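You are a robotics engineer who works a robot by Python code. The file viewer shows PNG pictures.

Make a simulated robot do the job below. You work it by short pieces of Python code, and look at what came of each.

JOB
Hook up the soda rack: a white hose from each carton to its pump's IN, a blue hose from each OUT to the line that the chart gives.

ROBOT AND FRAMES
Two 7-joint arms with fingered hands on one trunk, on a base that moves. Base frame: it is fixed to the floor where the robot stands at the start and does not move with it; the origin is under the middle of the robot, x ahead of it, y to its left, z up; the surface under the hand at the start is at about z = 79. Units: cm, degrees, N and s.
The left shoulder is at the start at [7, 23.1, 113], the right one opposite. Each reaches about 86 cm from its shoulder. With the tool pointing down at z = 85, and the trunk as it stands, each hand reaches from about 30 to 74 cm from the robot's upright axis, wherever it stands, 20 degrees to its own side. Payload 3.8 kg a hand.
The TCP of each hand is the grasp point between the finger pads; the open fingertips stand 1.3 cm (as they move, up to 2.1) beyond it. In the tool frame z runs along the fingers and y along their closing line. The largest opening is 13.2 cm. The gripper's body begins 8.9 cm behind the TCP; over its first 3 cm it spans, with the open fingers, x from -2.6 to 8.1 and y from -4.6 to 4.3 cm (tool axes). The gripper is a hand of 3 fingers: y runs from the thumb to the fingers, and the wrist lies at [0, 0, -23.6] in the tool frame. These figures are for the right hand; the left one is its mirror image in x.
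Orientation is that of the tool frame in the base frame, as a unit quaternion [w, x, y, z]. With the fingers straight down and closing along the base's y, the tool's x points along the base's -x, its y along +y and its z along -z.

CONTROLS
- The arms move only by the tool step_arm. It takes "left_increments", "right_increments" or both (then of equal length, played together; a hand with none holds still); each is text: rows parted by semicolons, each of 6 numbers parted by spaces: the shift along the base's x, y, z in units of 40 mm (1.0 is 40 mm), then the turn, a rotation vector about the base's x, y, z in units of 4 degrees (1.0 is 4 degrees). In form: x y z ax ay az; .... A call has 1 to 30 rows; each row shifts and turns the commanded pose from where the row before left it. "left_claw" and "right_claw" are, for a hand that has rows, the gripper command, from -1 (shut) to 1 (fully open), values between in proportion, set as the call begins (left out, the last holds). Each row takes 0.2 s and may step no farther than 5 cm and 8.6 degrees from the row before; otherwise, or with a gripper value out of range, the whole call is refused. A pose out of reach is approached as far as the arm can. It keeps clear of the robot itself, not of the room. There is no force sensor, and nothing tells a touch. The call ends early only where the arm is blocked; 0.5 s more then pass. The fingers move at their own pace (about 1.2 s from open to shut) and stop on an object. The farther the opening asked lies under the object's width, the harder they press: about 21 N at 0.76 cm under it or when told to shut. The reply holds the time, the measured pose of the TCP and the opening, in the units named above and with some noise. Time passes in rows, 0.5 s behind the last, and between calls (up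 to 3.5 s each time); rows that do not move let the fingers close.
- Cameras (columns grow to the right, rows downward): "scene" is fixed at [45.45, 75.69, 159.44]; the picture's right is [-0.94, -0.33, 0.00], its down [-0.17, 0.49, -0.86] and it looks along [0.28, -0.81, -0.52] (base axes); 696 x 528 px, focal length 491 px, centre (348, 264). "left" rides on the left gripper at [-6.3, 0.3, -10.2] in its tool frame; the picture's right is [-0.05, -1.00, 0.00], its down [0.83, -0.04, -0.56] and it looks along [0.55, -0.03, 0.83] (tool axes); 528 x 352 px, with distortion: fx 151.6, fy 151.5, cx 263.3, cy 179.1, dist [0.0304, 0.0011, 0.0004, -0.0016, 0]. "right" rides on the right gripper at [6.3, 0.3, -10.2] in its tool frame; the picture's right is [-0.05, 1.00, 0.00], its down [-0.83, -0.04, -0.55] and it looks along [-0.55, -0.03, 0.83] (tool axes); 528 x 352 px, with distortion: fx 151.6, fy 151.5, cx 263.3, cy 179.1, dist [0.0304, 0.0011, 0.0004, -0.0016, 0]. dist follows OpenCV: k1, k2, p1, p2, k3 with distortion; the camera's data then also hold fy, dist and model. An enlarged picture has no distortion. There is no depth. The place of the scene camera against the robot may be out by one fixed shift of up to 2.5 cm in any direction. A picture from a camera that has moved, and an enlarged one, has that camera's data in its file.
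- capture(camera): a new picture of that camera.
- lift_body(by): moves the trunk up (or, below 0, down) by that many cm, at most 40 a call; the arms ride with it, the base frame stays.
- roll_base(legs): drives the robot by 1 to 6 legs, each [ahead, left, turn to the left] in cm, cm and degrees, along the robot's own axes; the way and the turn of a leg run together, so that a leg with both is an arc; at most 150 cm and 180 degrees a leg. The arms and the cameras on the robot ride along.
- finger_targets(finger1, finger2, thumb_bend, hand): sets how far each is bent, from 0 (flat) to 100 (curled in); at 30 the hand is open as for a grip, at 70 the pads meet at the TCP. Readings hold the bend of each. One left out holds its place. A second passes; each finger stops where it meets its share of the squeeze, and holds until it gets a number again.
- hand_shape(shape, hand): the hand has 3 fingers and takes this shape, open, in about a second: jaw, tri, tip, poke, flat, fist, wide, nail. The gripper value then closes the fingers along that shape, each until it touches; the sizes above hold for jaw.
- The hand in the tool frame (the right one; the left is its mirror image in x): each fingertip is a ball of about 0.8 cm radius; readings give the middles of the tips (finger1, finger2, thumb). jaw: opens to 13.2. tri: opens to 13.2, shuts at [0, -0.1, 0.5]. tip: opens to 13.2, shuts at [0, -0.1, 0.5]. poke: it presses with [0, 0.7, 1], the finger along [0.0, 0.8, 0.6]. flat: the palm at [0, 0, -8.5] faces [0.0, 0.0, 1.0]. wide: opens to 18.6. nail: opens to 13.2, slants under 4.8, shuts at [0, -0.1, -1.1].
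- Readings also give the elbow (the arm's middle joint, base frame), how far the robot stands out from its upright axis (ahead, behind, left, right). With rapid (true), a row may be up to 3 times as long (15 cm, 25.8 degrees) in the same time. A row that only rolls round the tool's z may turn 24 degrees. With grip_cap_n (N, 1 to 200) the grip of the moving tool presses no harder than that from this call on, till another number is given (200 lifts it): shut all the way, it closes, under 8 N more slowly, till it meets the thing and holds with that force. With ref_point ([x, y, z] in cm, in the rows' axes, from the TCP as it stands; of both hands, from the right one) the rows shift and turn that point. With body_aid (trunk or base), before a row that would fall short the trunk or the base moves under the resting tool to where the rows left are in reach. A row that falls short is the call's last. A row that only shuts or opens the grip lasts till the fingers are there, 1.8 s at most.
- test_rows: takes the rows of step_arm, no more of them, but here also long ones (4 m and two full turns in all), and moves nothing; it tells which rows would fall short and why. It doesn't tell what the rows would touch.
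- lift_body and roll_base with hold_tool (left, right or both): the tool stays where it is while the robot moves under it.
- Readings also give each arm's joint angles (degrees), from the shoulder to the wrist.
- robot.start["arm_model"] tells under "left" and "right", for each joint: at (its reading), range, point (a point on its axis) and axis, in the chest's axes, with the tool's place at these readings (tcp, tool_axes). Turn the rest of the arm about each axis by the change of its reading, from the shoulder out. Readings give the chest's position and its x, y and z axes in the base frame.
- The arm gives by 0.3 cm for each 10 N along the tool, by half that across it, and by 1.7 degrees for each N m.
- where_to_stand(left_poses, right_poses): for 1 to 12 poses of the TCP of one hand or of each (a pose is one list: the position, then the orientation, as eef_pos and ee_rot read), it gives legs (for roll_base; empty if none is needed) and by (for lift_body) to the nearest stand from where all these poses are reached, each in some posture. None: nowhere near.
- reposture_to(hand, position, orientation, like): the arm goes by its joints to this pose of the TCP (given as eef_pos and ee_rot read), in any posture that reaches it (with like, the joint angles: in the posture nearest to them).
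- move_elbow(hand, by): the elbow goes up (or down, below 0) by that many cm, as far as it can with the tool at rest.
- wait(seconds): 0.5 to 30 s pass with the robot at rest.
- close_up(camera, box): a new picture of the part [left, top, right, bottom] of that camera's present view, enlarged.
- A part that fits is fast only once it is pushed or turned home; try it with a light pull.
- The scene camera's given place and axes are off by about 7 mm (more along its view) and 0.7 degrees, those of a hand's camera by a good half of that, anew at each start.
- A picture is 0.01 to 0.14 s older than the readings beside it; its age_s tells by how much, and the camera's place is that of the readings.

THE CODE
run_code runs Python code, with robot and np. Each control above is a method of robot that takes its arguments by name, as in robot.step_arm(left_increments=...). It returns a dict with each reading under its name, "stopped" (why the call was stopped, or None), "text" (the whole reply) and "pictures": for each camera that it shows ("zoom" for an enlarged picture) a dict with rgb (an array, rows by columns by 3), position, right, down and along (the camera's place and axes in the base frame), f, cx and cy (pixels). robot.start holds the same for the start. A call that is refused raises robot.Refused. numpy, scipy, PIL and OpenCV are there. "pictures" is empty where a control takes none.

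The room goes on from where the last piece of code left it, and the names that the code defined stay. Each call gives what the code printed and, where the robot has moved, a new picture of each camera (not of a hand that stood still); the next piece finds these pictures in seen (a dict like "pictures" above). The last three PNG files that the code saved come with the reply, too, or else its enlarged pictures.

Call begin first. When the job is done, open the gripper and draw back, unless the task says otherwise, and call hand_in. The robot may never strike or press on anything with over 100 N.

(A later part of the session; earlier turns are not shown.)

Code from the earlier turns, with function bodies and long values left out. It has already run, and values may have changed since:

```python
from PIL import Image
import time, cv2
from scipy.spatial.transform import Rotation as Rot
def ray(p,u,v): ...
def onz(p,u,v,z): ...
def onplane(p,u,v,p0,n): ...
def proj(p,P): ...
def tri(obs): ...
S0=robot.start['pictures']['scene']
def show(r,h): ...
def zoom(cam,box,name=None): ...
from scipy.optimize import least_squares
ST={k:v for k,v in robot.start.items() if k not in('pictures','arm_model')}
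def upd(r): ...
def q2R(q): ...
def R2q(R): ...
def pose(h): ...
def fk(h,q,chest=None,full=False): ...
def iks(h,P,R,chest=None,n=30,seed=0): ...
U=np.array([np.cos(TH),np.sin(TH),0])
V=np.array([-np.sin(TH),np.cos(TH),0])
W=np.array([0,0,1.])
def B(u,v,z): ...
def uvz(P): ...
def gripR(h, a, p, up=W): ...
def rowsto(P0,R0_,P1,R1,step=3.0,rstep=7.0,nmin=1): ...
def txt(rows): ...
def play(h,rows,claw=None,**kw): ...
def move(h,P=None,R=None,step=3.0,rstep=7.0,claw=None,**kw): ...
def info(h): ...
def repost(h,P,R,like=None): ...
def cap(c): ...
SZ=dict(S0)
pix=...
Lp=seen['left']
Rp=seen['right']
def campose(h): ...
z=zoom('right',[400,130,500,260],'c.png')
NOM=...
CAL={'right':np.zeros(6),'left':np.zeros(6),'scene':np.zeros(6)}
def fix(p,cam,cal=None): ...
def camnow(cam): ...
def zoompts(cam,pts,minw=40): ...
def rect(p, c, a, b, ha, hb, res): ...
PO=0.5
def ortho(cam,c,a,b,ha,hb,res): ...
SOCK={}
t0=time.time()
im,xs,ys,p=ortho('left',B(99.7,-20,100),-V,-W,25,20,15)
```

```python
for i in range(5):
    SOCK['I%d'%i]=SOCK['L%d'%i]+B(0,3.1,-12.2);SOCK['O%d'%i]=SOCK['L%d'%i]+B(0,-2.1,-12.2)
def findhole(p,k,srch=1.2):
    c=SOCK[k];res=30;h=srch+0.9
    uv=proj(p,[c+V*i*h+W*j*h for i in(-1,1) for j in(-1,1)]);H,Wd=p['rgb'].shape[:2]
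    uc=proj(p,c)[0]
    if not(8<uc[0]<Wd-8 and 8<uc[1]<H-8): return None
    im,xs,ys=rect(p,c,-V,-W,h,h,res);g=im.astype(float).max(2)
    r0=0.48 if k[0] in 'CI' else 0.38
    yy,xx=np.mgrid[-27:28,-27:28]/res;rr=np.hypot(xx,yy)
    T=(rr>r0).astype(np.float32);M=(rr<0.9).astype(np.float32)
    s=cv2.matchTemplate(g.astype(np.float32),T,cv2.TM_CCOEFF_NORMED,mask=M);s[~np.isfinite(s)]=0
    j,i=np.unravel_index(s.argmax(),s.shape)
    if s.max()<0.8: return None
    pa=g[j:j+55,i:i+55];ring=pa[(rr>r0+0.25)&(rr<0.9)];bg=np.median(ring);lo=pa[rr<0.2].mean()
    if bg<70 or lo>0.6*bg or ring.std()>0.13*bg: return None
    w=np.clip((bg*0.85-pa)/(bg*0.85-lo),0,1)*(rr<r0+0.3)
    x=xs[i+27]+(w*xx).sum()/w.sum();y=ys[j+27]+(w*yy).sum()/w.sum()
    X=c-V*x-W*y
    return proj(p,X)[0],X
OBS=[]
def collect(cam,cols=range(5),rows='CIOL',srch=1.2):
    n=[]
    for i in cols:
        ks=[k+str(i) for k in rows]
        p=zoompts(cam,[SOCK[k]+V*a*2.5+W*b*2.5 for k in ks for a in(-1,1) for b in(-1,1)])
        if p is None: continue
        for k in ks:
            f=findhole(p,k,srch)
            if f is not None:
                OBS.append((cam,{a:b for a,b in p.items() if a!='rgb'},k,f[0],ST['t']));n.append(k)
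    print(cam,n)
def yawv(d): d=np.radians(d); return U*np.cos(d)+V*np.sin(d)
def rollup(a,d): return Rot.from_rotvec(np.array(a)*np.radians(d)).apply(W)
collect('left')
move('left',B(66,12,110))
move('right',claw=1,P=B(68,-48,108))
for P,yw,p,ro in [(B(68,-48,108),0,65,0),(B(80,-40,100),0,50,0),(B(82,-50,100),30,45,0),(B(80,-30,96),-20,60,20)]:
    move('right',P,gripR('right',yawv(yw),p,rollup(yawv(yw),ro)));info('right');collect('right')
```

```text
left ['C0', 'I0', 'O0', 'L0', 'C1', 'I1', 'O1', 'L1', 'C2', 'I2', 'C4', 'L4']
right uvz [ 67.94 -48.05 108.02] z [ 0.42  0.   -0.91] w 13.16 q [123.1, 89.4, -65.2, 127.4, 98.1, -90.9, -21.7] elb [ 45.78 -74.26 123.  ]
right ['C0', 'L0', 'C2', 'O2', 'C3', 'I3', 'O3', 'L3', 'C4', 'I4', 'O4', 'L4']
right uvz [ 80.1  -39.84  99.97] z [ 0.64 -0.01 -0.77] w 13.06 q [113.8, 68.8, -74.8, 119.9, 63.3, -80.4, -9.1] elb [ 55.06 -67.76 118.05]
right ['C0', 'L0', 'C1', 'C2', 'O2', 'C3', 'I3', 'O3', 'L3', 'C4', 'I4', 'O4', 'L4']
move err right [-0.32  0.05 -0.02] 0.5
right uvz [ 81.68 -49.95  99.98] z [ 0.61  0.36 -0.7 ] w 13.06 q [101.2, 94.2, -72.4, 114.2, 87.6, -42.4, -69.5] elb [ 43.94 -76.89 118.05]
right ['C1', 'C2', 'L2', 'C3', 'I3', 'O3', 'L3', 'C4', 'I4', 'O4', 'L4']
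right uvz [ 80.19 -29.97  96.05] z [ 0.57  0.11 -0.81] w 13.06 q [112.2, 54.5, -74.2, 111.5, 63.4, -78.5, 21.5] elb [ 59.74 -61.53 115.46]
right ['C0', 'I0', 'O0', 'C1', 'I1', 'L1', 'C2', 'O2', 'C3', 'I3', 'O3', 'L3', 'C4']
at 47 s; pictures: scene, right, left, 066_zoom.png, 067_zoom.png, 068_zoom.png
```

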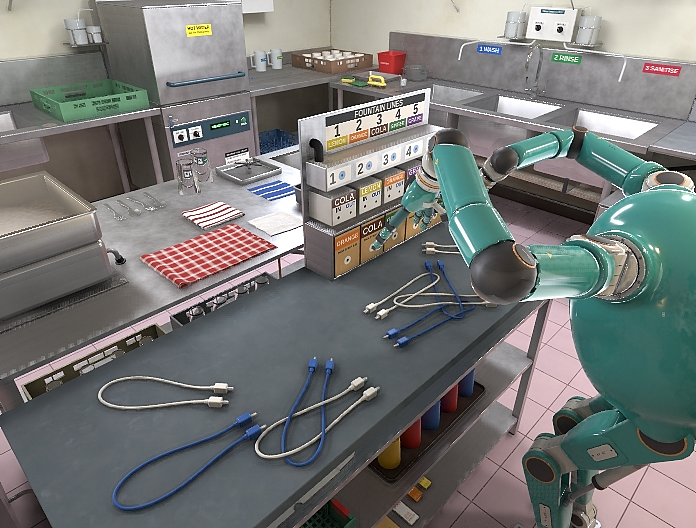

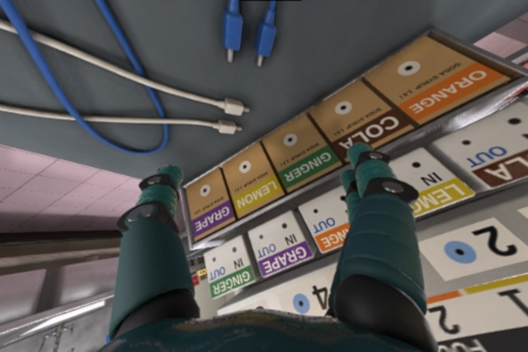

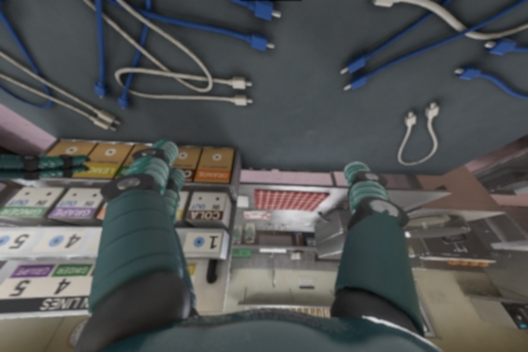

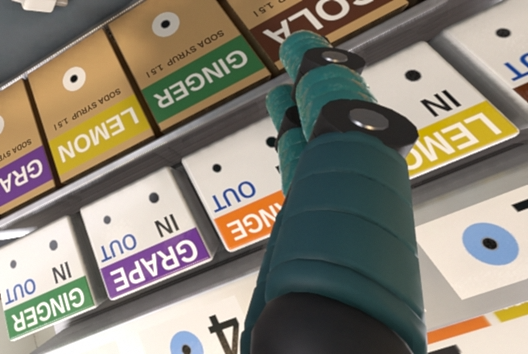

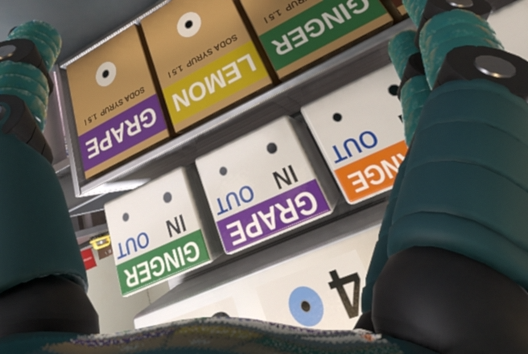

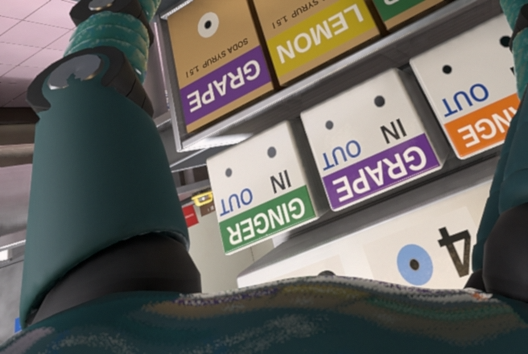

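```python
for P,yw,p,ro in [(B(82,-30,108),0,35,-35),(B(84,-42,110),-25,40,35),(B(76,-45,94),10,70,-30)]:
    move('right',P,gripR('right',yawv(yw),p,rollup(yawv(yw),ro)));info('right');collect('right')
move('right',B(66,-58,108),gripR('right',U,65))
for P,yw,p,ro in [(B(80,-10,100),0,50,0),(B(82,0,100),-30,45,0),(B(80,-20,96),20,60,-20),(B(82,-20,108),0,35,35),(B(84,-8,110),25,40,-35),(B(76,-8,94),-10,70,30)]:
    move('left',P,gripR('left',yawv(yw),p,rollup(yawv(yw),ro)));info('left');collect('left')
move('left',B(64,12,108),gripR('left',U,65))
def bundle():
    ks=sorted(SOCK)
    def unpack(x): return {'right':x[:6],'left':x[6:12],'scene':x[12:18]},{k:x[18+3*i:21+3*i] for i,k in enumerate(ks)}
    def f(x):
        c,S=unpack(x);res=[]
        for cam,p,k,uv,t in OBS:
            o,d=ray(fix(p,cam,c[cam]),*uv);e=S[k]-o;res.append(np.cross(e,d)/(0.04+0.0015*np.linalg.norm(e)))
        return np.r_[np.concatenate(res),x[:12]/0.5,x[12:15]/2,x[15:18]/1]
    s=least_squares(f,np.r_[CAL['right'],CAL['left'],CAL['scene'],np.concatenate([SOCK[k] for k in ks])],loss='soft_l1',max_nfev=25)
    c,S=unpack(s.x);e=np.linalg.norm(s.fun[:3*len(OBS)].reshape(-1,3),axis=1)
    print('res',np.percentile(e,[50,90,100]));return c,S,e
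c,S,e=bundle();print(c)
for k in sorted(S): print(k,uvz(S[k]))
Image.new('RGB',(8,8)).save('a.png')
```

```text
right uvz [ 81.75 -30.13 107.97] z [ 0.82 -0.33 -0.48] w 13.06 q [135.7, 40.7, -91.8, 106.0, 56.2, -101.0, -17.7] elb [ 59.52 -51.05 125.61]
right ['C0', 'I0', 'C1', 'L1', 'C2', 'I2', 'O2', 'L2', 'C3', 'I3', 'O3', 'L3', 'C4', 'L4']
right uvz [ 84.08 -41.9  109.91] z [ 0.85  0.01 -0.53] w 13.06 q [116.0, 74.0, -70.8, 120.2, 52.0, -77.3, 30.7] elb [ 52.87 -69.84 120.01]
right ['O2', 'L2', 'C3', 'I3', 'O3', 'L3', 'C4', 'I4', 'O4', 'L4']
right uvz [ 76.1  -45.18  94.08] z [ 0.42 -0.4  -0.82] w 13.06 q [119.7, 60.7, -90.0, 115.6, 70.8, -96.4, -25.0] elb [ 57.63 -63.34 119.72]
right ['C0', 'C3', 'I3', 'O3', 'C4', 'I4', 'O4']
move err left [-0.34 -0.03  0.13] 0.4
left uvz [ 79.66 -10.03 100.13] z [ 0.64  0.01 -0.77] w 13.19 q [103.7, 66.1, -61.9, 119.8, 60.7, -87.5, -12.9] elb [ 55.74  18.08 114.44]
left ['C0', 'I0', 'O0', 'L0', 'C1', 'I1', 'O1', 'L1', 'C2', 'I2', 'C3', 'C4', 'L4']
move err left [ 0.34  0.37 -0.16] 0.3
left uvz [82.34  0.37 99.84] z [ 0.61 -0.36 -0.71] w 13.19 q [87.8, 90.6, -55.9, 112.2, 85.6, -48.0, -70.8] elb [ 44.72  27.65 115.62]
left ['C0', 'I0', 'O0', 'L0', 'C1', 'I1', 'L1', 'C2', 'L2', 'C3']
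move err left [-0.17 -0.34  0.07] 0.1
left uvz [ 79.83 -20.34  96.07] z [ 0.57 -0.11 -0.81] w 13.19 q [102.2, 49.9, -62.0, 111.1, 58.1, -87.0, 17.3] elb [ 60.15  10.95 111.17]
left ['C0', 'I0', 'O0', 'C1', 'I1', 'O1', 'L1', 'C2', 'I2', 'C3', 'O3', 'L3', 'C4']
left uvz [ 82.09 -19.92 108.09] z [ 0.82  0.33 -0.47] w 13.19 q [130.8, 40.0, -86.2, 105.1, 51.8, -104.8, -20.5] elb [ 60.44   1.76 123.25]
left ['C0', 'I0', 'O0', 'L0', 'C1', 'I1', 'O1', 'L1', 'C2', 'I2', 'O2', 'L2', 'C3', 'L3', 'C4']
left uvz [ 84.14  -8.   109.91] z [ 0.85 -0.02 -0.53] w 13.19 q [109.8, 72.5, -62.8, 120.2, 50.4, -80.0, 27.9] elb [ 53.7   20.09 117.81]
left ['C0', 'I0', 'O0', 'L0', 'I1', 'O1', 'L1', 'I2', 'L2']
left uvz [75.84 -7.86 93.94] z [ 0.42  0.41 -0.81] w 13.19 q [115.2, 54.5, -82.9, 113.0, 69.2, -103.2, -23.7] elb [ 59.2   11.55 117.2 ]
left ['C0', 'I0', 'O0', 'C1', 'I1', 'O1', 'I2', 'C4']
res [0.74 1.22 1.89]
{'right': array([ 0.29,  0.04, -0.11, -0.17, -0.29, -0.03]), 'left': array([-0.05,  0.2 ,  0.16,  0.19,  0.13,  0.18]), 'scene': array([-0., -0.,  0.,  0., -0.,  0.])}
C0 [96.95 -2.86 83.84]
C1 [ 96.99 -14.04  83.81]
C2 [ 97.01 -25.23  83.81]
C3 [ 97.04 -36.42  83.81]
C4 [ 97.04 -47.63  83.82]
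I0 [98.27 -0.35 98.39]
I1 [ 98.29 -11.55  98.39]
I2 [ 98.26 -22.73  98.42]
I3 [ 98.3  -33.93  98.43]
I4 [ 98.23 -45.14  98.49]
L0 [ 99.8   -3.36 110.  ]
L1 [ 99.81 -14.55 109.98]
L2 [ 99.83 -25.73 110.  ]
L3 [ 99.91 -36.95 110.03]
L4 [ 99.78 -48.14 110.03]
O0 [98.27 -5.35 98.39]
O1 [ 98.23 -16.55  98.42]
O2 [ 98.46 -27.72  98.38]
O3 [ 98.3  -38.93  98.45]
O4 [ 98.24 -50.12  98.49]
at 73 s; pictures: scene, right, left, a.png
```

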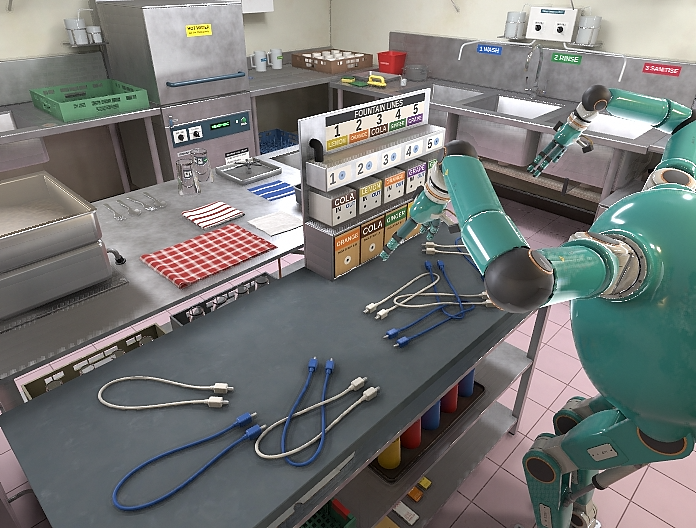

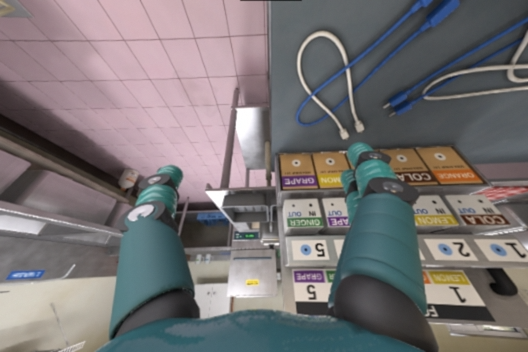

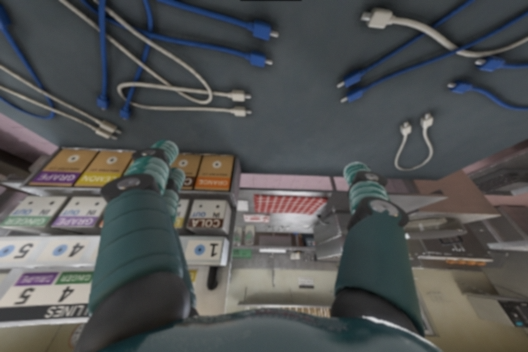

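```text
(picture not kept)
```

```python
CAL['right']=c['right'];CAL['left']=c['left']
for i in range(5):
    v=-2.85-11.195*i
    SOCK['C%d'%i]=B(96.96+0.02*i,v,83.82);SOCK['I%d'%i]=B(98.27,v+2.5,98.39+0.02*i);SOCK['O%d'%i]=B(98.27,v-2.5,98.39+0.02*i);SOCK['L%d'%i]=B(99.8,v-0.5,110.0)
szp={a:b for a,b in SZ.items() if a!='rgb'}
extra=[(B(0,0,0),)]
def fs(x):
    p=fix(szp,'scene',x);res=[]
    for k in 'CIOL':
        for i in range(5): res.append(proj(p,SOCK[k+str(i)])[0]-pix[k][i])
    return np.r_[np.concatenate(res),x[:3]/1.5,x[3:]/0.5]
s=least_squares(fs,np.zeros(6));print(s.x,np.abs(s.fun[:40]).max());CAL['scene']=s.x
def grid(im,c,res,step=5):
    # top view: columns along -V, rows along -U
    im=im.copy();H,Wd=im.shape[:2];cu,cv_,_=uvz(c)
    for v in np.arange(-100,100,step):
        x=int(round(Wd//2-(v-cv_)*res))
        if 0<=x<Wd: cv2.line(im,(x,0),(x,8),(255,255,0),1);cv2.putText(im,str(v),(x-10,20),0,0.38,(255,255,0),1)
    for u in np.arange(0,150,step):
        y=int(round(H//2-(u-cu)*res))
        if 0<=y<H: cv2.line(im,(0,y),(8,y),(255,255,0),1);cv2.putText(im,str(u),(10,y+4),0,0.38,(255,255,0),1)
    return im
def topview(cam,u,v,hu,hv,res,name=None,z=80.0,step=5):
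    c=B(u,v,z);im,xs,ys,p=ortho(cam,c,-V,-U,hv,hu,res);im=grid(im,c,res,step)
    if name: Image.fromarray(im).save(name)
    return im,p
c_=B(84,5,80);im,_,_=rect(fix(S0,'scene'),c_,-V,-U,68,35,9);Image.fromarray(grid(im,c_,9)).save('a.png')
topview('right',76,-38,22,22,18,'b.png');topview('left',76,5,22,35,14,'c.png');
```

```text
[ 1.05  0.89 -1.84  0.05 -0.08  0.05] 2.0427106850888777
at 73 s; pictures: a.png, b.png, c.png
```

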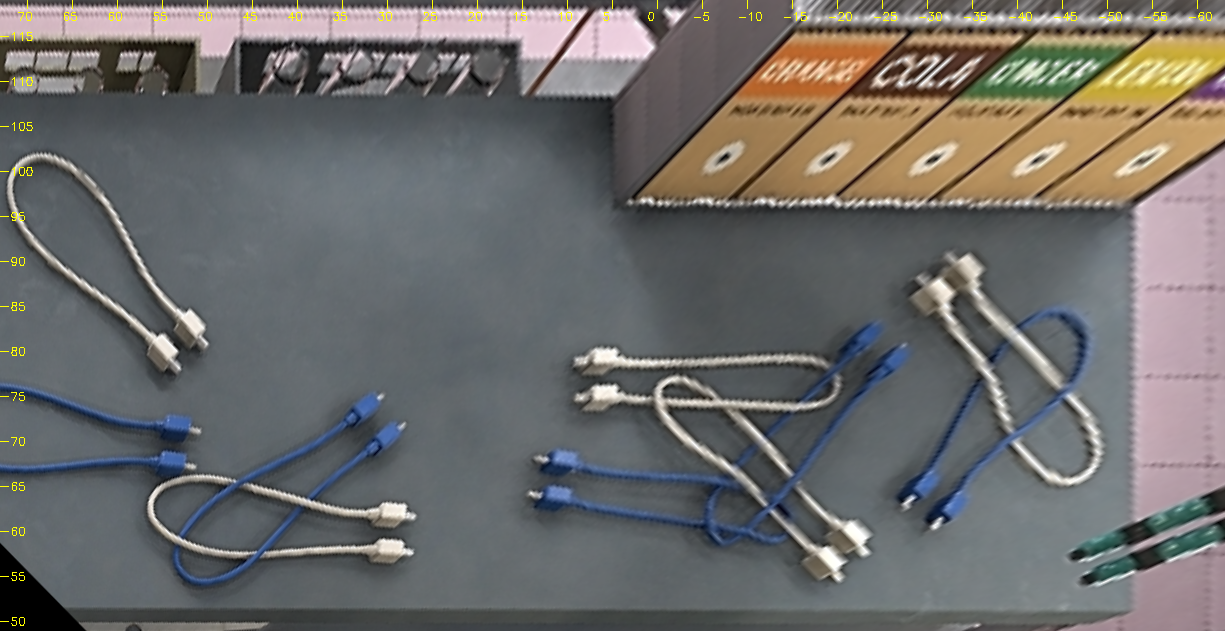

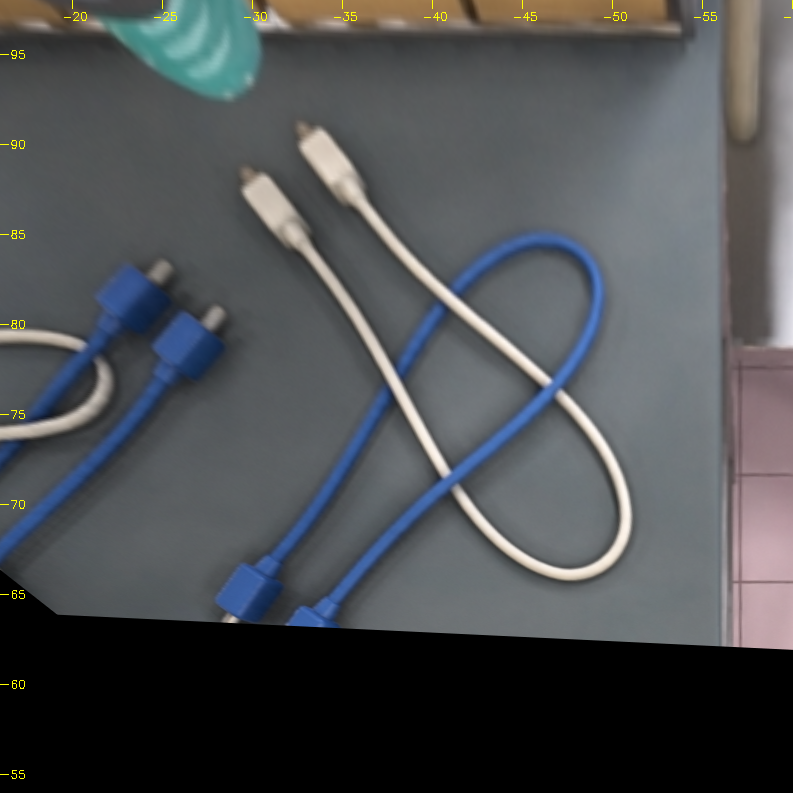

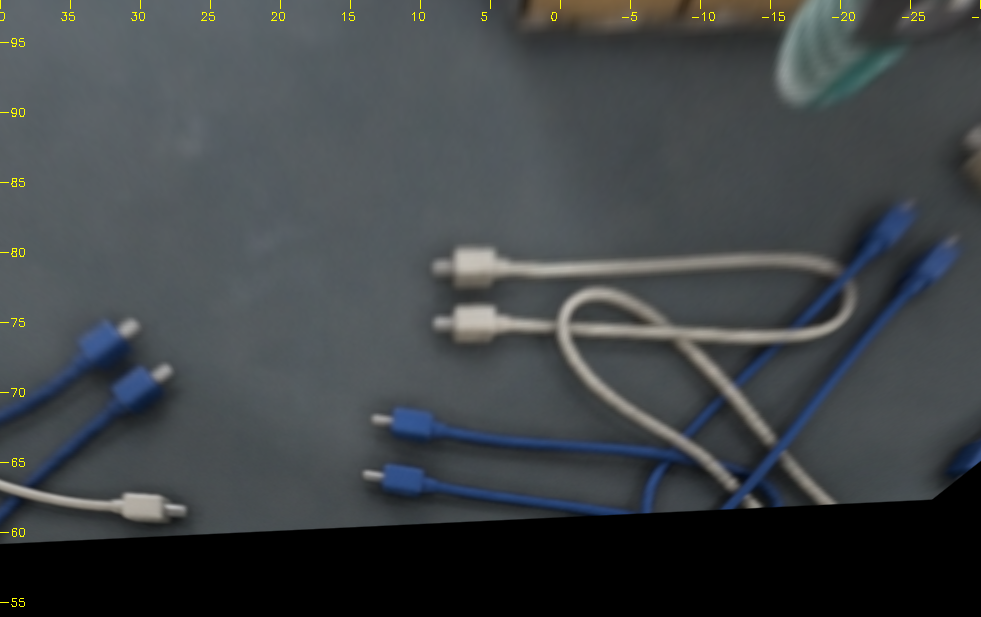

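```python
def goto(h,P=None,R=None,n=2,tol=0.08,**kw):
    P0,R0_=pose(h);P=P0 if P is None else np.array(P,float);R=R0_ if R is None else R
    r=play(h,rowsto(P0,R0_,P,R,kw.pop('step',3.0),kw.pop('rstep',7.0)),kw.pop('claw',None),**kw)
    for i in range(n):
        if r['stopped']: break
        P1,R1=pose(h)
        if np.linalg.norm(P1-P)<tol and np.degrees(Rot.from_matrix(R1@R.T).magnitude())<0.4: break
        if np.linalg.norm(P1-P)>1.0: print('far off');break
        r=play(h,rowsto(P1,R1,P,R),**kw)
    P1,R1=pose(h);e=np.linalg.norm(P1-P);er=np.degrees(Rot.from_matrix(R1@R.T).magnitude())
    if e>0.2 or er>1: print('goto err',h,uvz(P1-P),round(er,1))
    return r
def look(cam,P,s):
    p=camnow(cam);return zoompts(cam,[P+p['right']*i*s+p['down']*j*s*0.67 for i in(-1,1) for j in(-1,1)])
def mosaic(ims,name,cols=2):
    H=max(i.shape[0] for i in ims);Wd=max(i.shape[1] for i in ims);rows=(len(ims)+cols-1)//cols
    out=np.zeros((H*rows,Wd*min(cols,len(ims)),3),np.uint8)
    for n,i in enumerate(ims): out[n//cols*H:n//cols*H+i.shape[0],n%cols*Wd:n%cols*Wd+i.shape[1]]=i
    Image.fromarray(out).save(name)
PW=B(86.7,-31,80);views=[]
for P,yw,p in [(B(84,-33,88),35,85),(B(82,-29,86),-30,75),(B(85,-32,86),90,80)]:
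    move('right',P+W*(6 if not views else 0),gripR('right',yawv(yw),p));move('right',P);info('right')
    views.append(look('right',PW,4.5))
views.append(look('scene',PW,8))
mosaic([v['rgb'] for v in views],'a.png')
```

```text
right uvz [ 84.19 -32.98  87.86] z [ 0.07  0.05 -1.  ] w 13.06 q [113.2, 42.6, -84.5, 70.1, 97.1, -78.9, -73.0] elb [ 61.84 -55.46 114.74]
move err right [ 0.05 -0.25  0.19] 0.3
right uvz [ 81.89 -28.93  85.98] z [ 0.22 -0.13 -0.97] w 13.06 q [118.4, 36.1, -92.7, 79.3, 86.6, -78.0, 9.5] elb [ 62.23 -51.28 115.3 ]
right uvz [ 85.07 -31.91  86.12] z [-0.    0.17 -0.98] w 13.06 q [109.0, 40.5, -80.5, 62.0, 102.0, -77.7, -136.3] elb [ 61.87 -54.78 111.95]
at 85 s; pictures: scene, right, a.png
```

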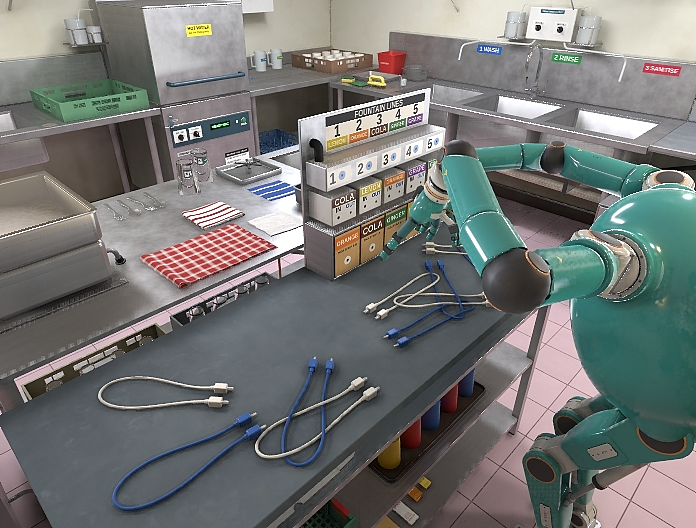

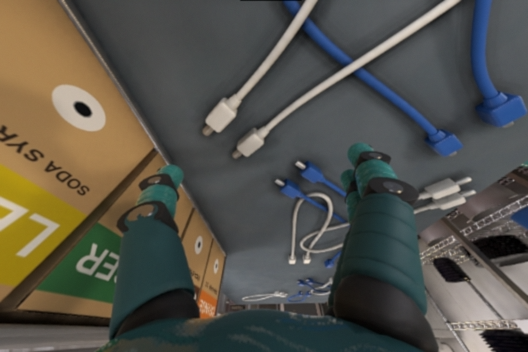

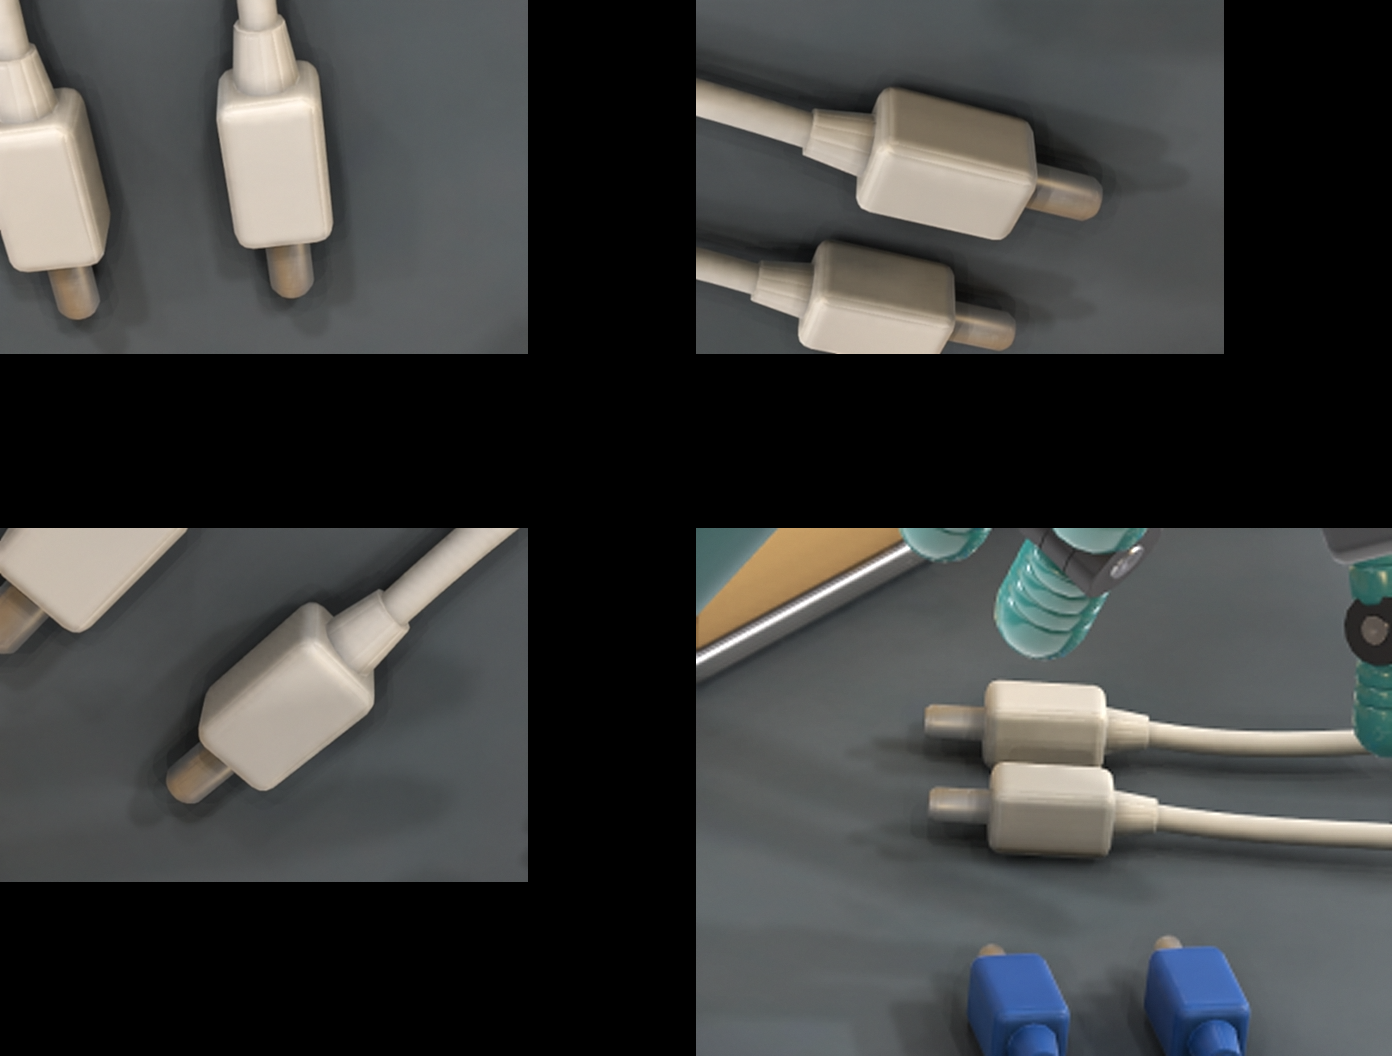

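```python
from scipy.spatial import ConvexHull
from scipy.ndimage import map_coordinates, gaussian_filter
def fib(n):
    i=np.arange(n)+.5;ph=np.arccos(1-2*i/n);th=np.pi*(1+5**.5)*i
    return np.stack([np.cos(th)*np.sin(ph),np.sin(th)*np.sin(ph),np.cos(ph)],1)
FB=fib(400);AN=np.linspace(0,2*np.pi,32,endpoint=False)
def circ(x,r): return np.stack([np.full(32,x),r*np.cos(AN),r*np.sin(AN)],1)
DIM={'w':np.array([3.0,1.8,1.8,0.2,0.42,1.5,0.6,0.45,1.0]),'b':np.array([3.0,1.8,1.8,0.2,0.32,1.5,0.6,0.45,1.0])}
def parts(d):
    L,w,h,r,rp,lp,r1,r2,lc=d
    body=np.sign(FB)*(np.array([L,w,h])/2-r)+FB*r
    pin=np.vstack([circ(L/2,rp),circ(L/2+lp-0.08,rp),circ(L/2+lp,rp-0.08)])
    cone=np.vstack([circ(-L/2,r1),circ(-L/2-lc,r2)])
    return [body,pin,cone]
def contour(p,T,d,sp=4.0):
    c,R=T;ps=parts(d);off=np.cumsum([0]+[len(x) for x in ps]);hulls=[];uvs=[]
    for x in ps+[np.vstack([circ(-d[0]/2-d[8],0.42),circ(-d[0]/2-d[8]-1.5,0.6)])]:
        uv=proj(p,c+x@R.T);uvs.append(uv);hulls.append(ConvexHull(uv))
    out=[]
    for k in range(3):
        vs=hulls[k].vertices;uv=uvs[k];a=vs;b=np.roll(vs,-1);e=uv[b]-uv[a];ln=np.linalg.norm(e,axis=1);cum=np.r_[0,np.cumsum(ln)]
        s=np.arange(0,cum[-1],sp);i=np.searchsorted(cum,s,side='right')-1;t=(s-cum[i])/ln[i]
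        q=uv[a[i]]+e[i]*t[:,None];n=np.stack([e[i,1],-e[i,0]],1)/ln[i,None];ok=np.ones(len(s),bool)
        for j in range(4):
            if j!=k: ok&=(q@hulls[j].equations[:,:2].T+hulls[j].equations[:,2]).max(1)>2.5
        out.append(np.c_[a[i]+off[k],b[i]+off[k],t,q,n,np.full(len(s),k)][ok])
    return np.vstack(out)
def prep(p):
    if '_im' not in p:
        im=gaussian_filter(p['rgb'].astype(np.float32),(1,1,0));p['_im']=im
        r,g,b=im[...,0],im[...,1],im[...,2]
        p['_teal']=((g>r*1.3+4)&(g>b*0.85)).astype(np.float32)
    return p['_im']
def samp(im,q): return map_coordinates(im,[q[...,1]-PO,q[...,0]-PO],order=1,mode='nearest')
def edges(p,C,rng,col):
    im=prep(p);H,Wd=im.shape[:2];s=np.arange(-rng-2,rng+2.01,0.5);q=C[:,None,3:5]+s[None,:,None]*C[:,None,5:7]
    v=np.stack([samp(im[...,i],q) for i in range(3)],-1);te=samp(p['_teal'],q)
    lum=v.mean(-1);fg=lum if col=='w' else (v[...,2]-0.5*v[...,0]-0.5*v[...,1])*1.5
    fg=np.where(C[:,7:8]==1,np.log(v[...,0]+15)*60,fg if col=='b' else np.log(lum+15)*80)
    g=fg[:,:-6]-fg[:,6:];sc=s[3:-3]
    g=np.where(g>0,g,-0.35*g)
    gw=g*np.exp(-0.5*(sc/(rng*0.9))**2);i=gw.argmax(1);ar=np.arange(len(C))
    ii=np.clip(i,1,len(sc)-2);a,b,c=g[ar,ii-1],g[ar,ii],g[ar,ii+1];dd=np.clip(0.5*(a-c)/np.minimum(a-2*b+c,-1e-6),-1,1)*0.5
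    ok=(g[ar,i]>7)&(i>0)&(i<len(sc)-1)&(C[:,3]>3)&(C[:,3]<Wd-3)&(C[:,4]>3)&(C[:,4]<H-3)
    mid=len(s)//2;ok&=te[:,max(mid-8,0):mid+9].mean(1)<0.25
    return C[:,3:5]+(sc[i]+dd)[:,None]*C[:,5:7],ok
def fitplug(views,T,col,dims=False,rngs=(0.35,0.25,0.15,0.1,0.07,0.05),prior=(2.,2.,2.,30,30,30),wts=None,flat=None):
    c0,R0_=T;x=np.zeros(6);d=DIM[col].copy();wts=wts or [1]*len(views)
    def mk(x): return c0+R0_@x[:3],R0_@Rot.from_rotvec(np.radians(x[3:6])).as_matrix()
    for rg in rngs:
        data=[]
        for p,w in zip(views,wts):
            sc=p['f']/((mk(x)[0]-p['position'])@p['along']);C=contour(p,mk(x),d,max(2,sc*0.08));tg,ok=edges(p,C,max(3,round(rg*sc)),col);data.append((p,C[ok],tg[ok],sc,w))
        def f(y):
            c,R=mk(y);X=c+np.vstack(parts(y[6:] if dims else d))@R.T;res=[]
            for p,C,tg,sc,w in data:
                if len(C)==0: continue
                a=proj(p,X[C[:,0].astype(int)]);b=proj(p,X[C[:,1].astype(int)]);q=a+(b-a)*C[:,2:3]
                res.append(((q-tg)*C[:,5:7]).sum(1)/sc/max(0.02,rg*0.25)*w)
            ex=[] if flat is None else [(c[2]-flat)/0.05,R[2,0]/0.01,R[2,1]/0.01]
            return np.r_[np.concatenate(res),y[:6]/np.array(prior)*3,(y[6:]-DIM[col])/0.3 if dims else [],ex]
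        s=least_squares(f,np.r_[x,d] if dims else x,loss='cauchy',max_nfev=15);x=s.x[:6]
        if dims: d=s.x[6:]
    n=[len(a[1]) for a in data];e=np.abs(s.fun[:sum(n)])*max(0.02,rngs[-1]*0.25)
    print('fit n',n,'med err %.3f'%np.median(e),'inl %.2f'%(e<0.03).mean(),'dx',x)
    return (mk(x),d) if dims else mk(x)
def overlay(p,T,col,pts=()):
    im=p['rgb'].copy();C=contour(p,T,DIM[col],3)
    for q in C[:,3:5]: cv2.circle(im,(int(q[0]),int(q[1])),0,(255,0,0),-1)
    for P in pts:
        q=proj(p,P)[0];cv2.drawMarker(im,(int(q[0]),int(q[1])),(0,255,0),cv2.MARKER_CROSS,12,1)
    return im
def plugT(u,v,yaw,z=None):
    a=yawv(yaw);return B(u,v,ZC if z is None else z),np.stack([a,np.cross(W,a),W],1)
def desc(T):
    c,R=T;a=uvz(R[:,0]);return 'c %s yaw %.1f pitch %.1f roll %.1f'%(uvz(c),np.degrees(np.arctan2(a[1],a[0])),np.degrees(np.arcsin(a[2])),np.degrees(np.arctan2(R[2,1],R[2,2])))
X1,e=tri([(views[0],291,285),(views[1],1096-696,198),(views[2],185,785-528)]);X2,e2=tri([(views[0],258,28),(views[1],812-696,132),(views[2],396,608-528)]);print(uvz(X1),e,uvz(X2),e2)
a=(X1-X2)/np.linalg.norm(X1-X2);cc=X1-a*3.0;au=uvz(a)
T,d=fitplug(views[:3],plugT(*uvz(cc)[:2],np.degrees(np.arctan2(au[1],au[0])),cc[2]),'w',dims=True);print(desc(T),d.round(3))
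DIM['w']=d
mosaic([overlay(v,T,'w') for v in views],'a.png')
```

```text
[ 88.44 -29.43  79.97] [0.07, 0.18, 0.2] [ 84.47 -32.63  80.04] [0.05, 0.17, 0.21]
fit n [118, 121, 108] med err 0.004 inl 0.92 dx [ 0.24 -0.02  0.08 -0.02  0.27 -0.26]
c [ 86.31 -31.17  80.09] yaw 38.6 pitch -0.3 roll -0.0 [3.11 1.71 1.71 0.35 0.4  1.2  0.51 0.4  0.99]
at 85 s; pictures: a.png
```

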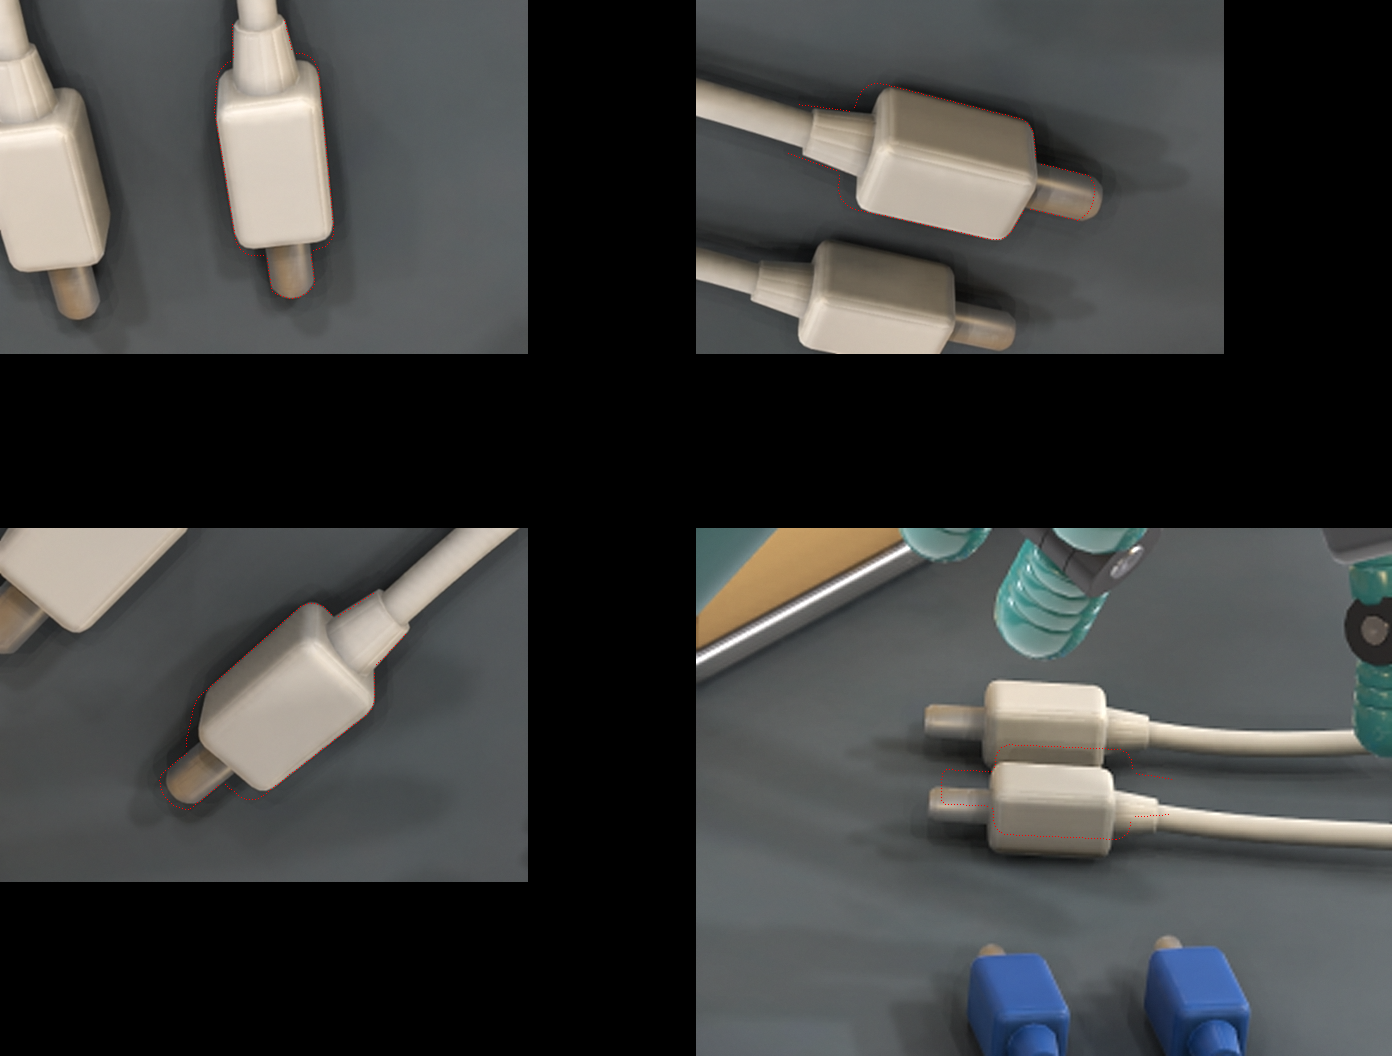

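```python
DIM['w']=np.array([2.6,1.7,1.7,0.22,0.4,1.4,0.6,0.42,1.0])
T,d=fitplug(views[:3],(T[0]+T[1][:,0]*0.05,T[1]),'w',dims=True,rngs=(0.3,0.2,0.15,0.1,0.1,0.07,0.05));print(desc(T),d.round(3))
DIM['w']=d
mosaic([overlay(v,T,'w') for v in views[:3]],'a.png')
```

```text
fit n [119, 121, 107] med err 0.003 inl 0.92 dx [-0.05 -0.    0.    0.07  0.01 -0.01]
c [ 86.31 -31.17  80.09] yaw 38.6 pitch -0.3 roll 0.0 [3.1  1.71 1.7  0.34 0.4  1.2  0.51 0.4  0.99]
at 85 s; pictures: a.png
```

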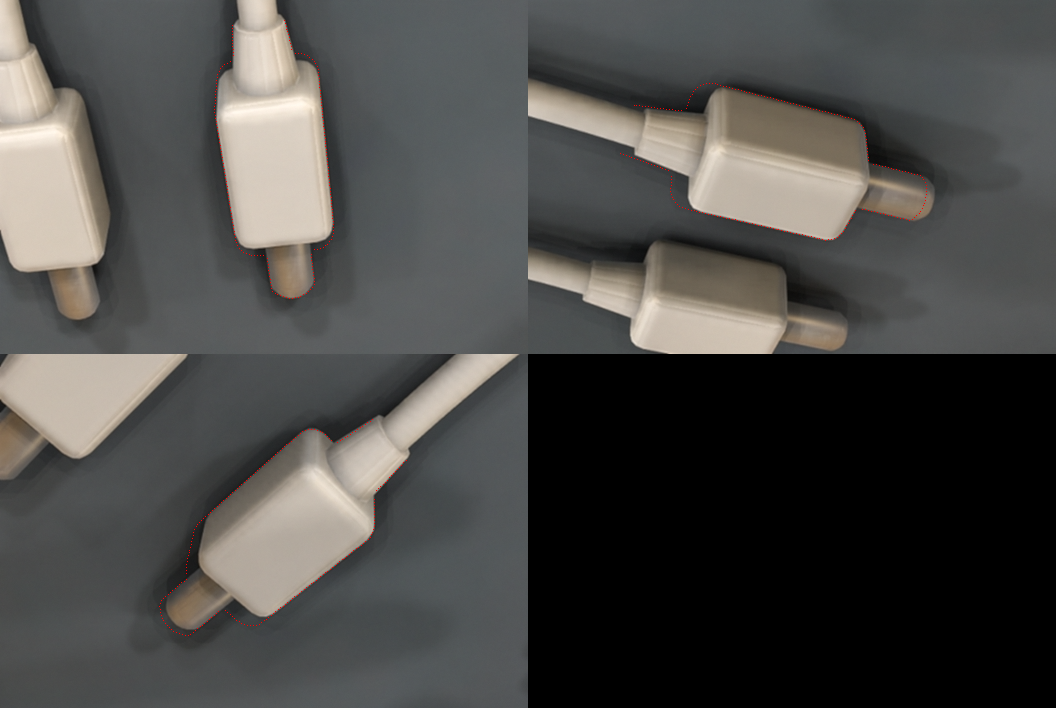

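```python
DIM['w']=np.array([2.7,1.7,1.7,0.22,0.4,1.4,0.58,0.42,1.0])
T0=T
v2=look('right',PW,4.5)
print(views[2]['position'],v2['position'],views[2]['age_s'],v2['age_s'])
for i in range(3):
    upd(robot.wait(seconds=0.5));print(ST['right_eef_pos'],ST['right_ee_rot'],ST['robot x, y, heading'],ST['chest position'])
v3=look('right',PW,4.5);print(v3['position'],v3['age_s'])
for v in views[:3]+[v2,v3]:
    Ti,d=fitplug([v],T0,'w',dims=True,flat=80.09,rngs=(0.4,0.3,0.2,0.1,0.1,0.07,0.05));print(desc(Ti),d,v['age_s'])
mosaic([overlay(v,Ti,'w') for v in [views[2],v2,v3]],'a.png')
```

```text
[ 59.61 -71.9   95.14] [ 59.61 -71.9   95.14] 0.026 0.026
[63.61, -64.86, 86.12] [0.073, -0.535, 0.84, 0.048] [9.74, -32.08, -25.0] [12.64, -33.45, 110.56]
[63.61, -64.87, 86.12] [0.073, -0.535, 0.84, 0.048] [9.74, -32.08, -25.0] [12.64, -33.45, 110.56]
[63.61, -64.88, 86.12] [0.073, -0.535, 0.84, 0.048] [9.74, -32.08, -25.0] [12.64, -33.45, 110.56]
[ 59.6  -71.91  95.15] 0.028
fit n [130] med err 0.002 inl 1.00 dx [-0.01  0.   -0.   -0.22 -0.25 -0.06]
c [ 86.3  -31.18  80.09] yaw 38.6 pitch -0.0 roll -0.2 [2.8  1.71 1.75 0.33 0.4  1.35 0.56 0.41 1.  ] 0.016
fit n [148] med err 0.003 inl 0.99 dx [ 0.15  0.   -0.   -0.06 -0.16  0.06]
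c [ 86.42 -31.08  80.09] yaw 38.7 pitch -0.1 roll -0.0 [2.79 1.69 1.67 0.31 0.4  1.36 0.54 0.39 1.  ] 0.043
fit n [138] med err 0.003 inl 1.00 dx [-0.15 -0.   -0.    0.09 -0.27  0.01]
c [ 86.19 -31.27  80.09] yaw 38.6 pitch -0.0 roll 0.1 [2.8  1.7  1.69 0.33 0.4  1.34 0.54 0.39 1.  ] 0.026
fit n [138] med err 0.003 inl 1.00 dx [-0.15 -0.   -0.    0.09 -0.26  0.02]
c [ 86.19 -31.27  80.09] yaw 38.6 pitch -0.0 roll 0.1 [2.8  1.7  1.69 0.33 0.4  1.34 0.54 0.39 1.  ] 0.026
fit n [139] med err 0.003 inl 1.00 dx [-0.15  0.   -0.    0.07 -0.26 -0.02]
c [ 86.19 -31.27  80.09] yaw 38.6 pitch -0.0 roll 0.1 [2.8  1.7  1.69 0.32 0.4  1.35 0.54 0.4  1.  ] 0.028
at 86 s; pictures: scene, a.png
```

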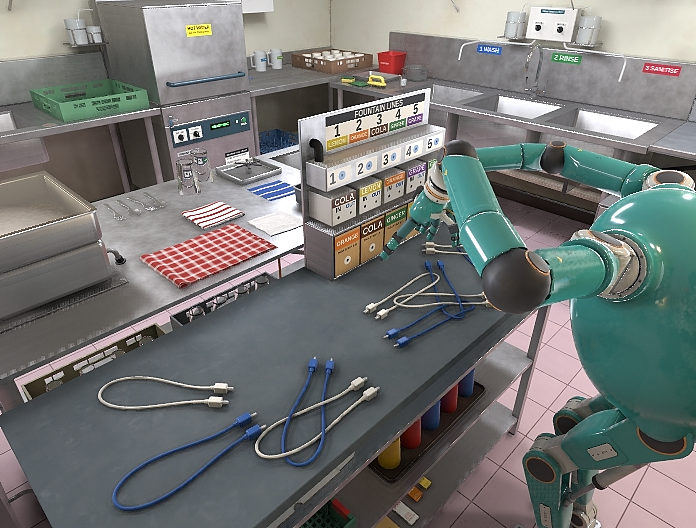

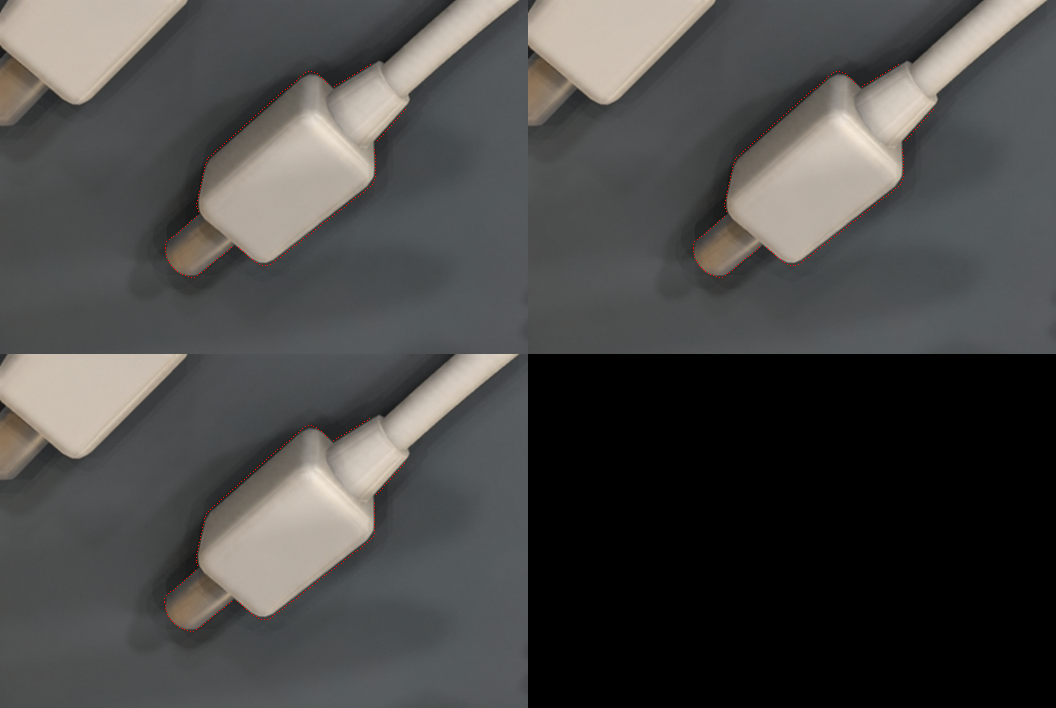

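```python
DIM['w']=np.array([2.8,1.7,1.7,0.31,0.4,1.37,0.55,0.4,1.0]);DIM['b']=DIM['w'].copy();DIM['b'][4]=0.3
ZC=80.09
def addobs(v,T,key,col='w'):
    Ti=fitplug([v],T,col,flat=ZC,rngs=(0.5,0.4,0.3,0.2,0.1,0.07,0.05));print(desc(Ti))
    OBS.append((v['cam'],{a:b for a,b in v.items() if a not in('rgb','_im','_teal')},key,proj(v,Ti[0])[0],0));return Ti
SOCK['P0']=T0[0].copy()
for v in views[:3]: addobs(v,T0,'P0')
for P,yw,p in [(B(86,-31,85),115,70),(B(85,-31,85),40,70),(B(85,-31,85),-20,65),(B(85,-31,85),-90,75),(B(84,-31,87),-130,85)]:
    move('right',P,gripR('right',yawv(yw),p));upd(robot.wait(seconds=0.5));info('right')
    addobs(look('right',PW,4.5),T0,'P0')
move('right',B(80,-35,98));move('right',B(72,-50,100),gripR('right',U,72))
move('left',B(78,5,92),gripR('left',yawv(60),75));upd(robot.wait(seconds=0.5))
topview('left',77,5,6,8,45,'a.png',z=80.9,step=1);
```

```text
fit n [131] med err 0.003 inl 1.00 dx [-0.02  0.    0.01  0.14  0.23 -0.07]
c [ 86.29 -31.18  80.1 ] yaw 38.5 pitch -0.5 roll 0.2
fit n [149] med err 0.004 inl 0.99 dx [ 0.18 -0.1  -0.11 -0.13 -0.47  0.34]
c [ 86.51 -31.14  79.98] yaw 39.0 pitch 0.2 roll -0.1
fit n [139] med err 0.002 inl 1.00 dx [-0.11  0.03 -0.08  0.02  0.1   0.14]
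c [ 86.2  -31.22  80.01] yaw 38.8 pitch -0.4 roll 0.1
move err right [-0.1  -0.3   0.04] 0.8
right uvz [ 85.9  -31.27  85.06] z [-0.13  0.31 -0.94] w 13.06 q [98.2, 30.2, -49.9, 43.9, 86.6, -92.9, -172.2] elb [ 61.9  -51.55 105.58]
fit n [150] med err 0.004 inl 0.99 dx [-0.07 -0.11 -0.12 -0.08  0.02  0.08]
c [ 86.32 -31.3   79.98] yaw 38.7 pitch -0.3 roll -0.0
move err right [ 0.25  0.29 -0.09] 0.8
right uvz [ 85.24 -30.69  84.89] z [ 0.26  0.23 -0.94] w 13.06 q [86.7, 39.4, -47.4, 82.6, 64.8, -83.1, -76.7] elb [ 59.72 -58.16 101.12]
fit n [119] med err 0.002 inl 1.00 dx [-0.05  0.05 -0.04  0.07  0.84 -0.17]
c [ 86.24 -31.17  80.05] yaw 38.4 pitch -1.1 roll 0.1
right uvz [ 84.8  -31.01  84.79] z [ 0.4  -0.14 -0.91] w 13.06 q [87.9, 29.1, -48.9, 83.8, 40.7, -101.2, -11.6] elb [ 60.24 -52.82  99.43]
fit n [144] med err 0.003 inl 0.99 dx [ 0.1   0.07 -0.13 -0.13 -0.36  0.19]
c [ 86.34 -31.05  79.96] yaw 38.8 pitch 0.1 roll -0.1
right uvz [ 85.1  -30.96  85.15] z [-0.   -0.26 -0.97] w 13.06 q [98.3, 12.3, -34.6, 43.4, 36.1, -111.9, 35.9] elb [ 61.36 -41.97 103.48]
fit n [150] med err 0.004 inl 0.99 dx [ 0.23 -0.16  0.11  0.06 -0.59  0.24]
c [ 86.59 -31.16  80.2 ] yaw 38.9 pitch 0.3 roll 0.1
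right uvz [ 83.97 -31.07  86.99] z [-0.05 -0.07 -1.  ] w 13.06 q [94.1, 15.8, -24.8, 52.6, 40.1, -115.7, 76.5] elb [ 61.22 -45.2  101.91]
fit n [153] med err 0.003 inl 0.99 dx [ 0.05 -0.18 -0.04  0.08 -0.2  -0.23]
c [ 86.46 -31.28  80.05] yaw 38.4 pitch -0.1 roll 0.1
move err right [0.19 0.19 0.16] 0.4
at 109 s; pictures: scene, right, left, a.png
```

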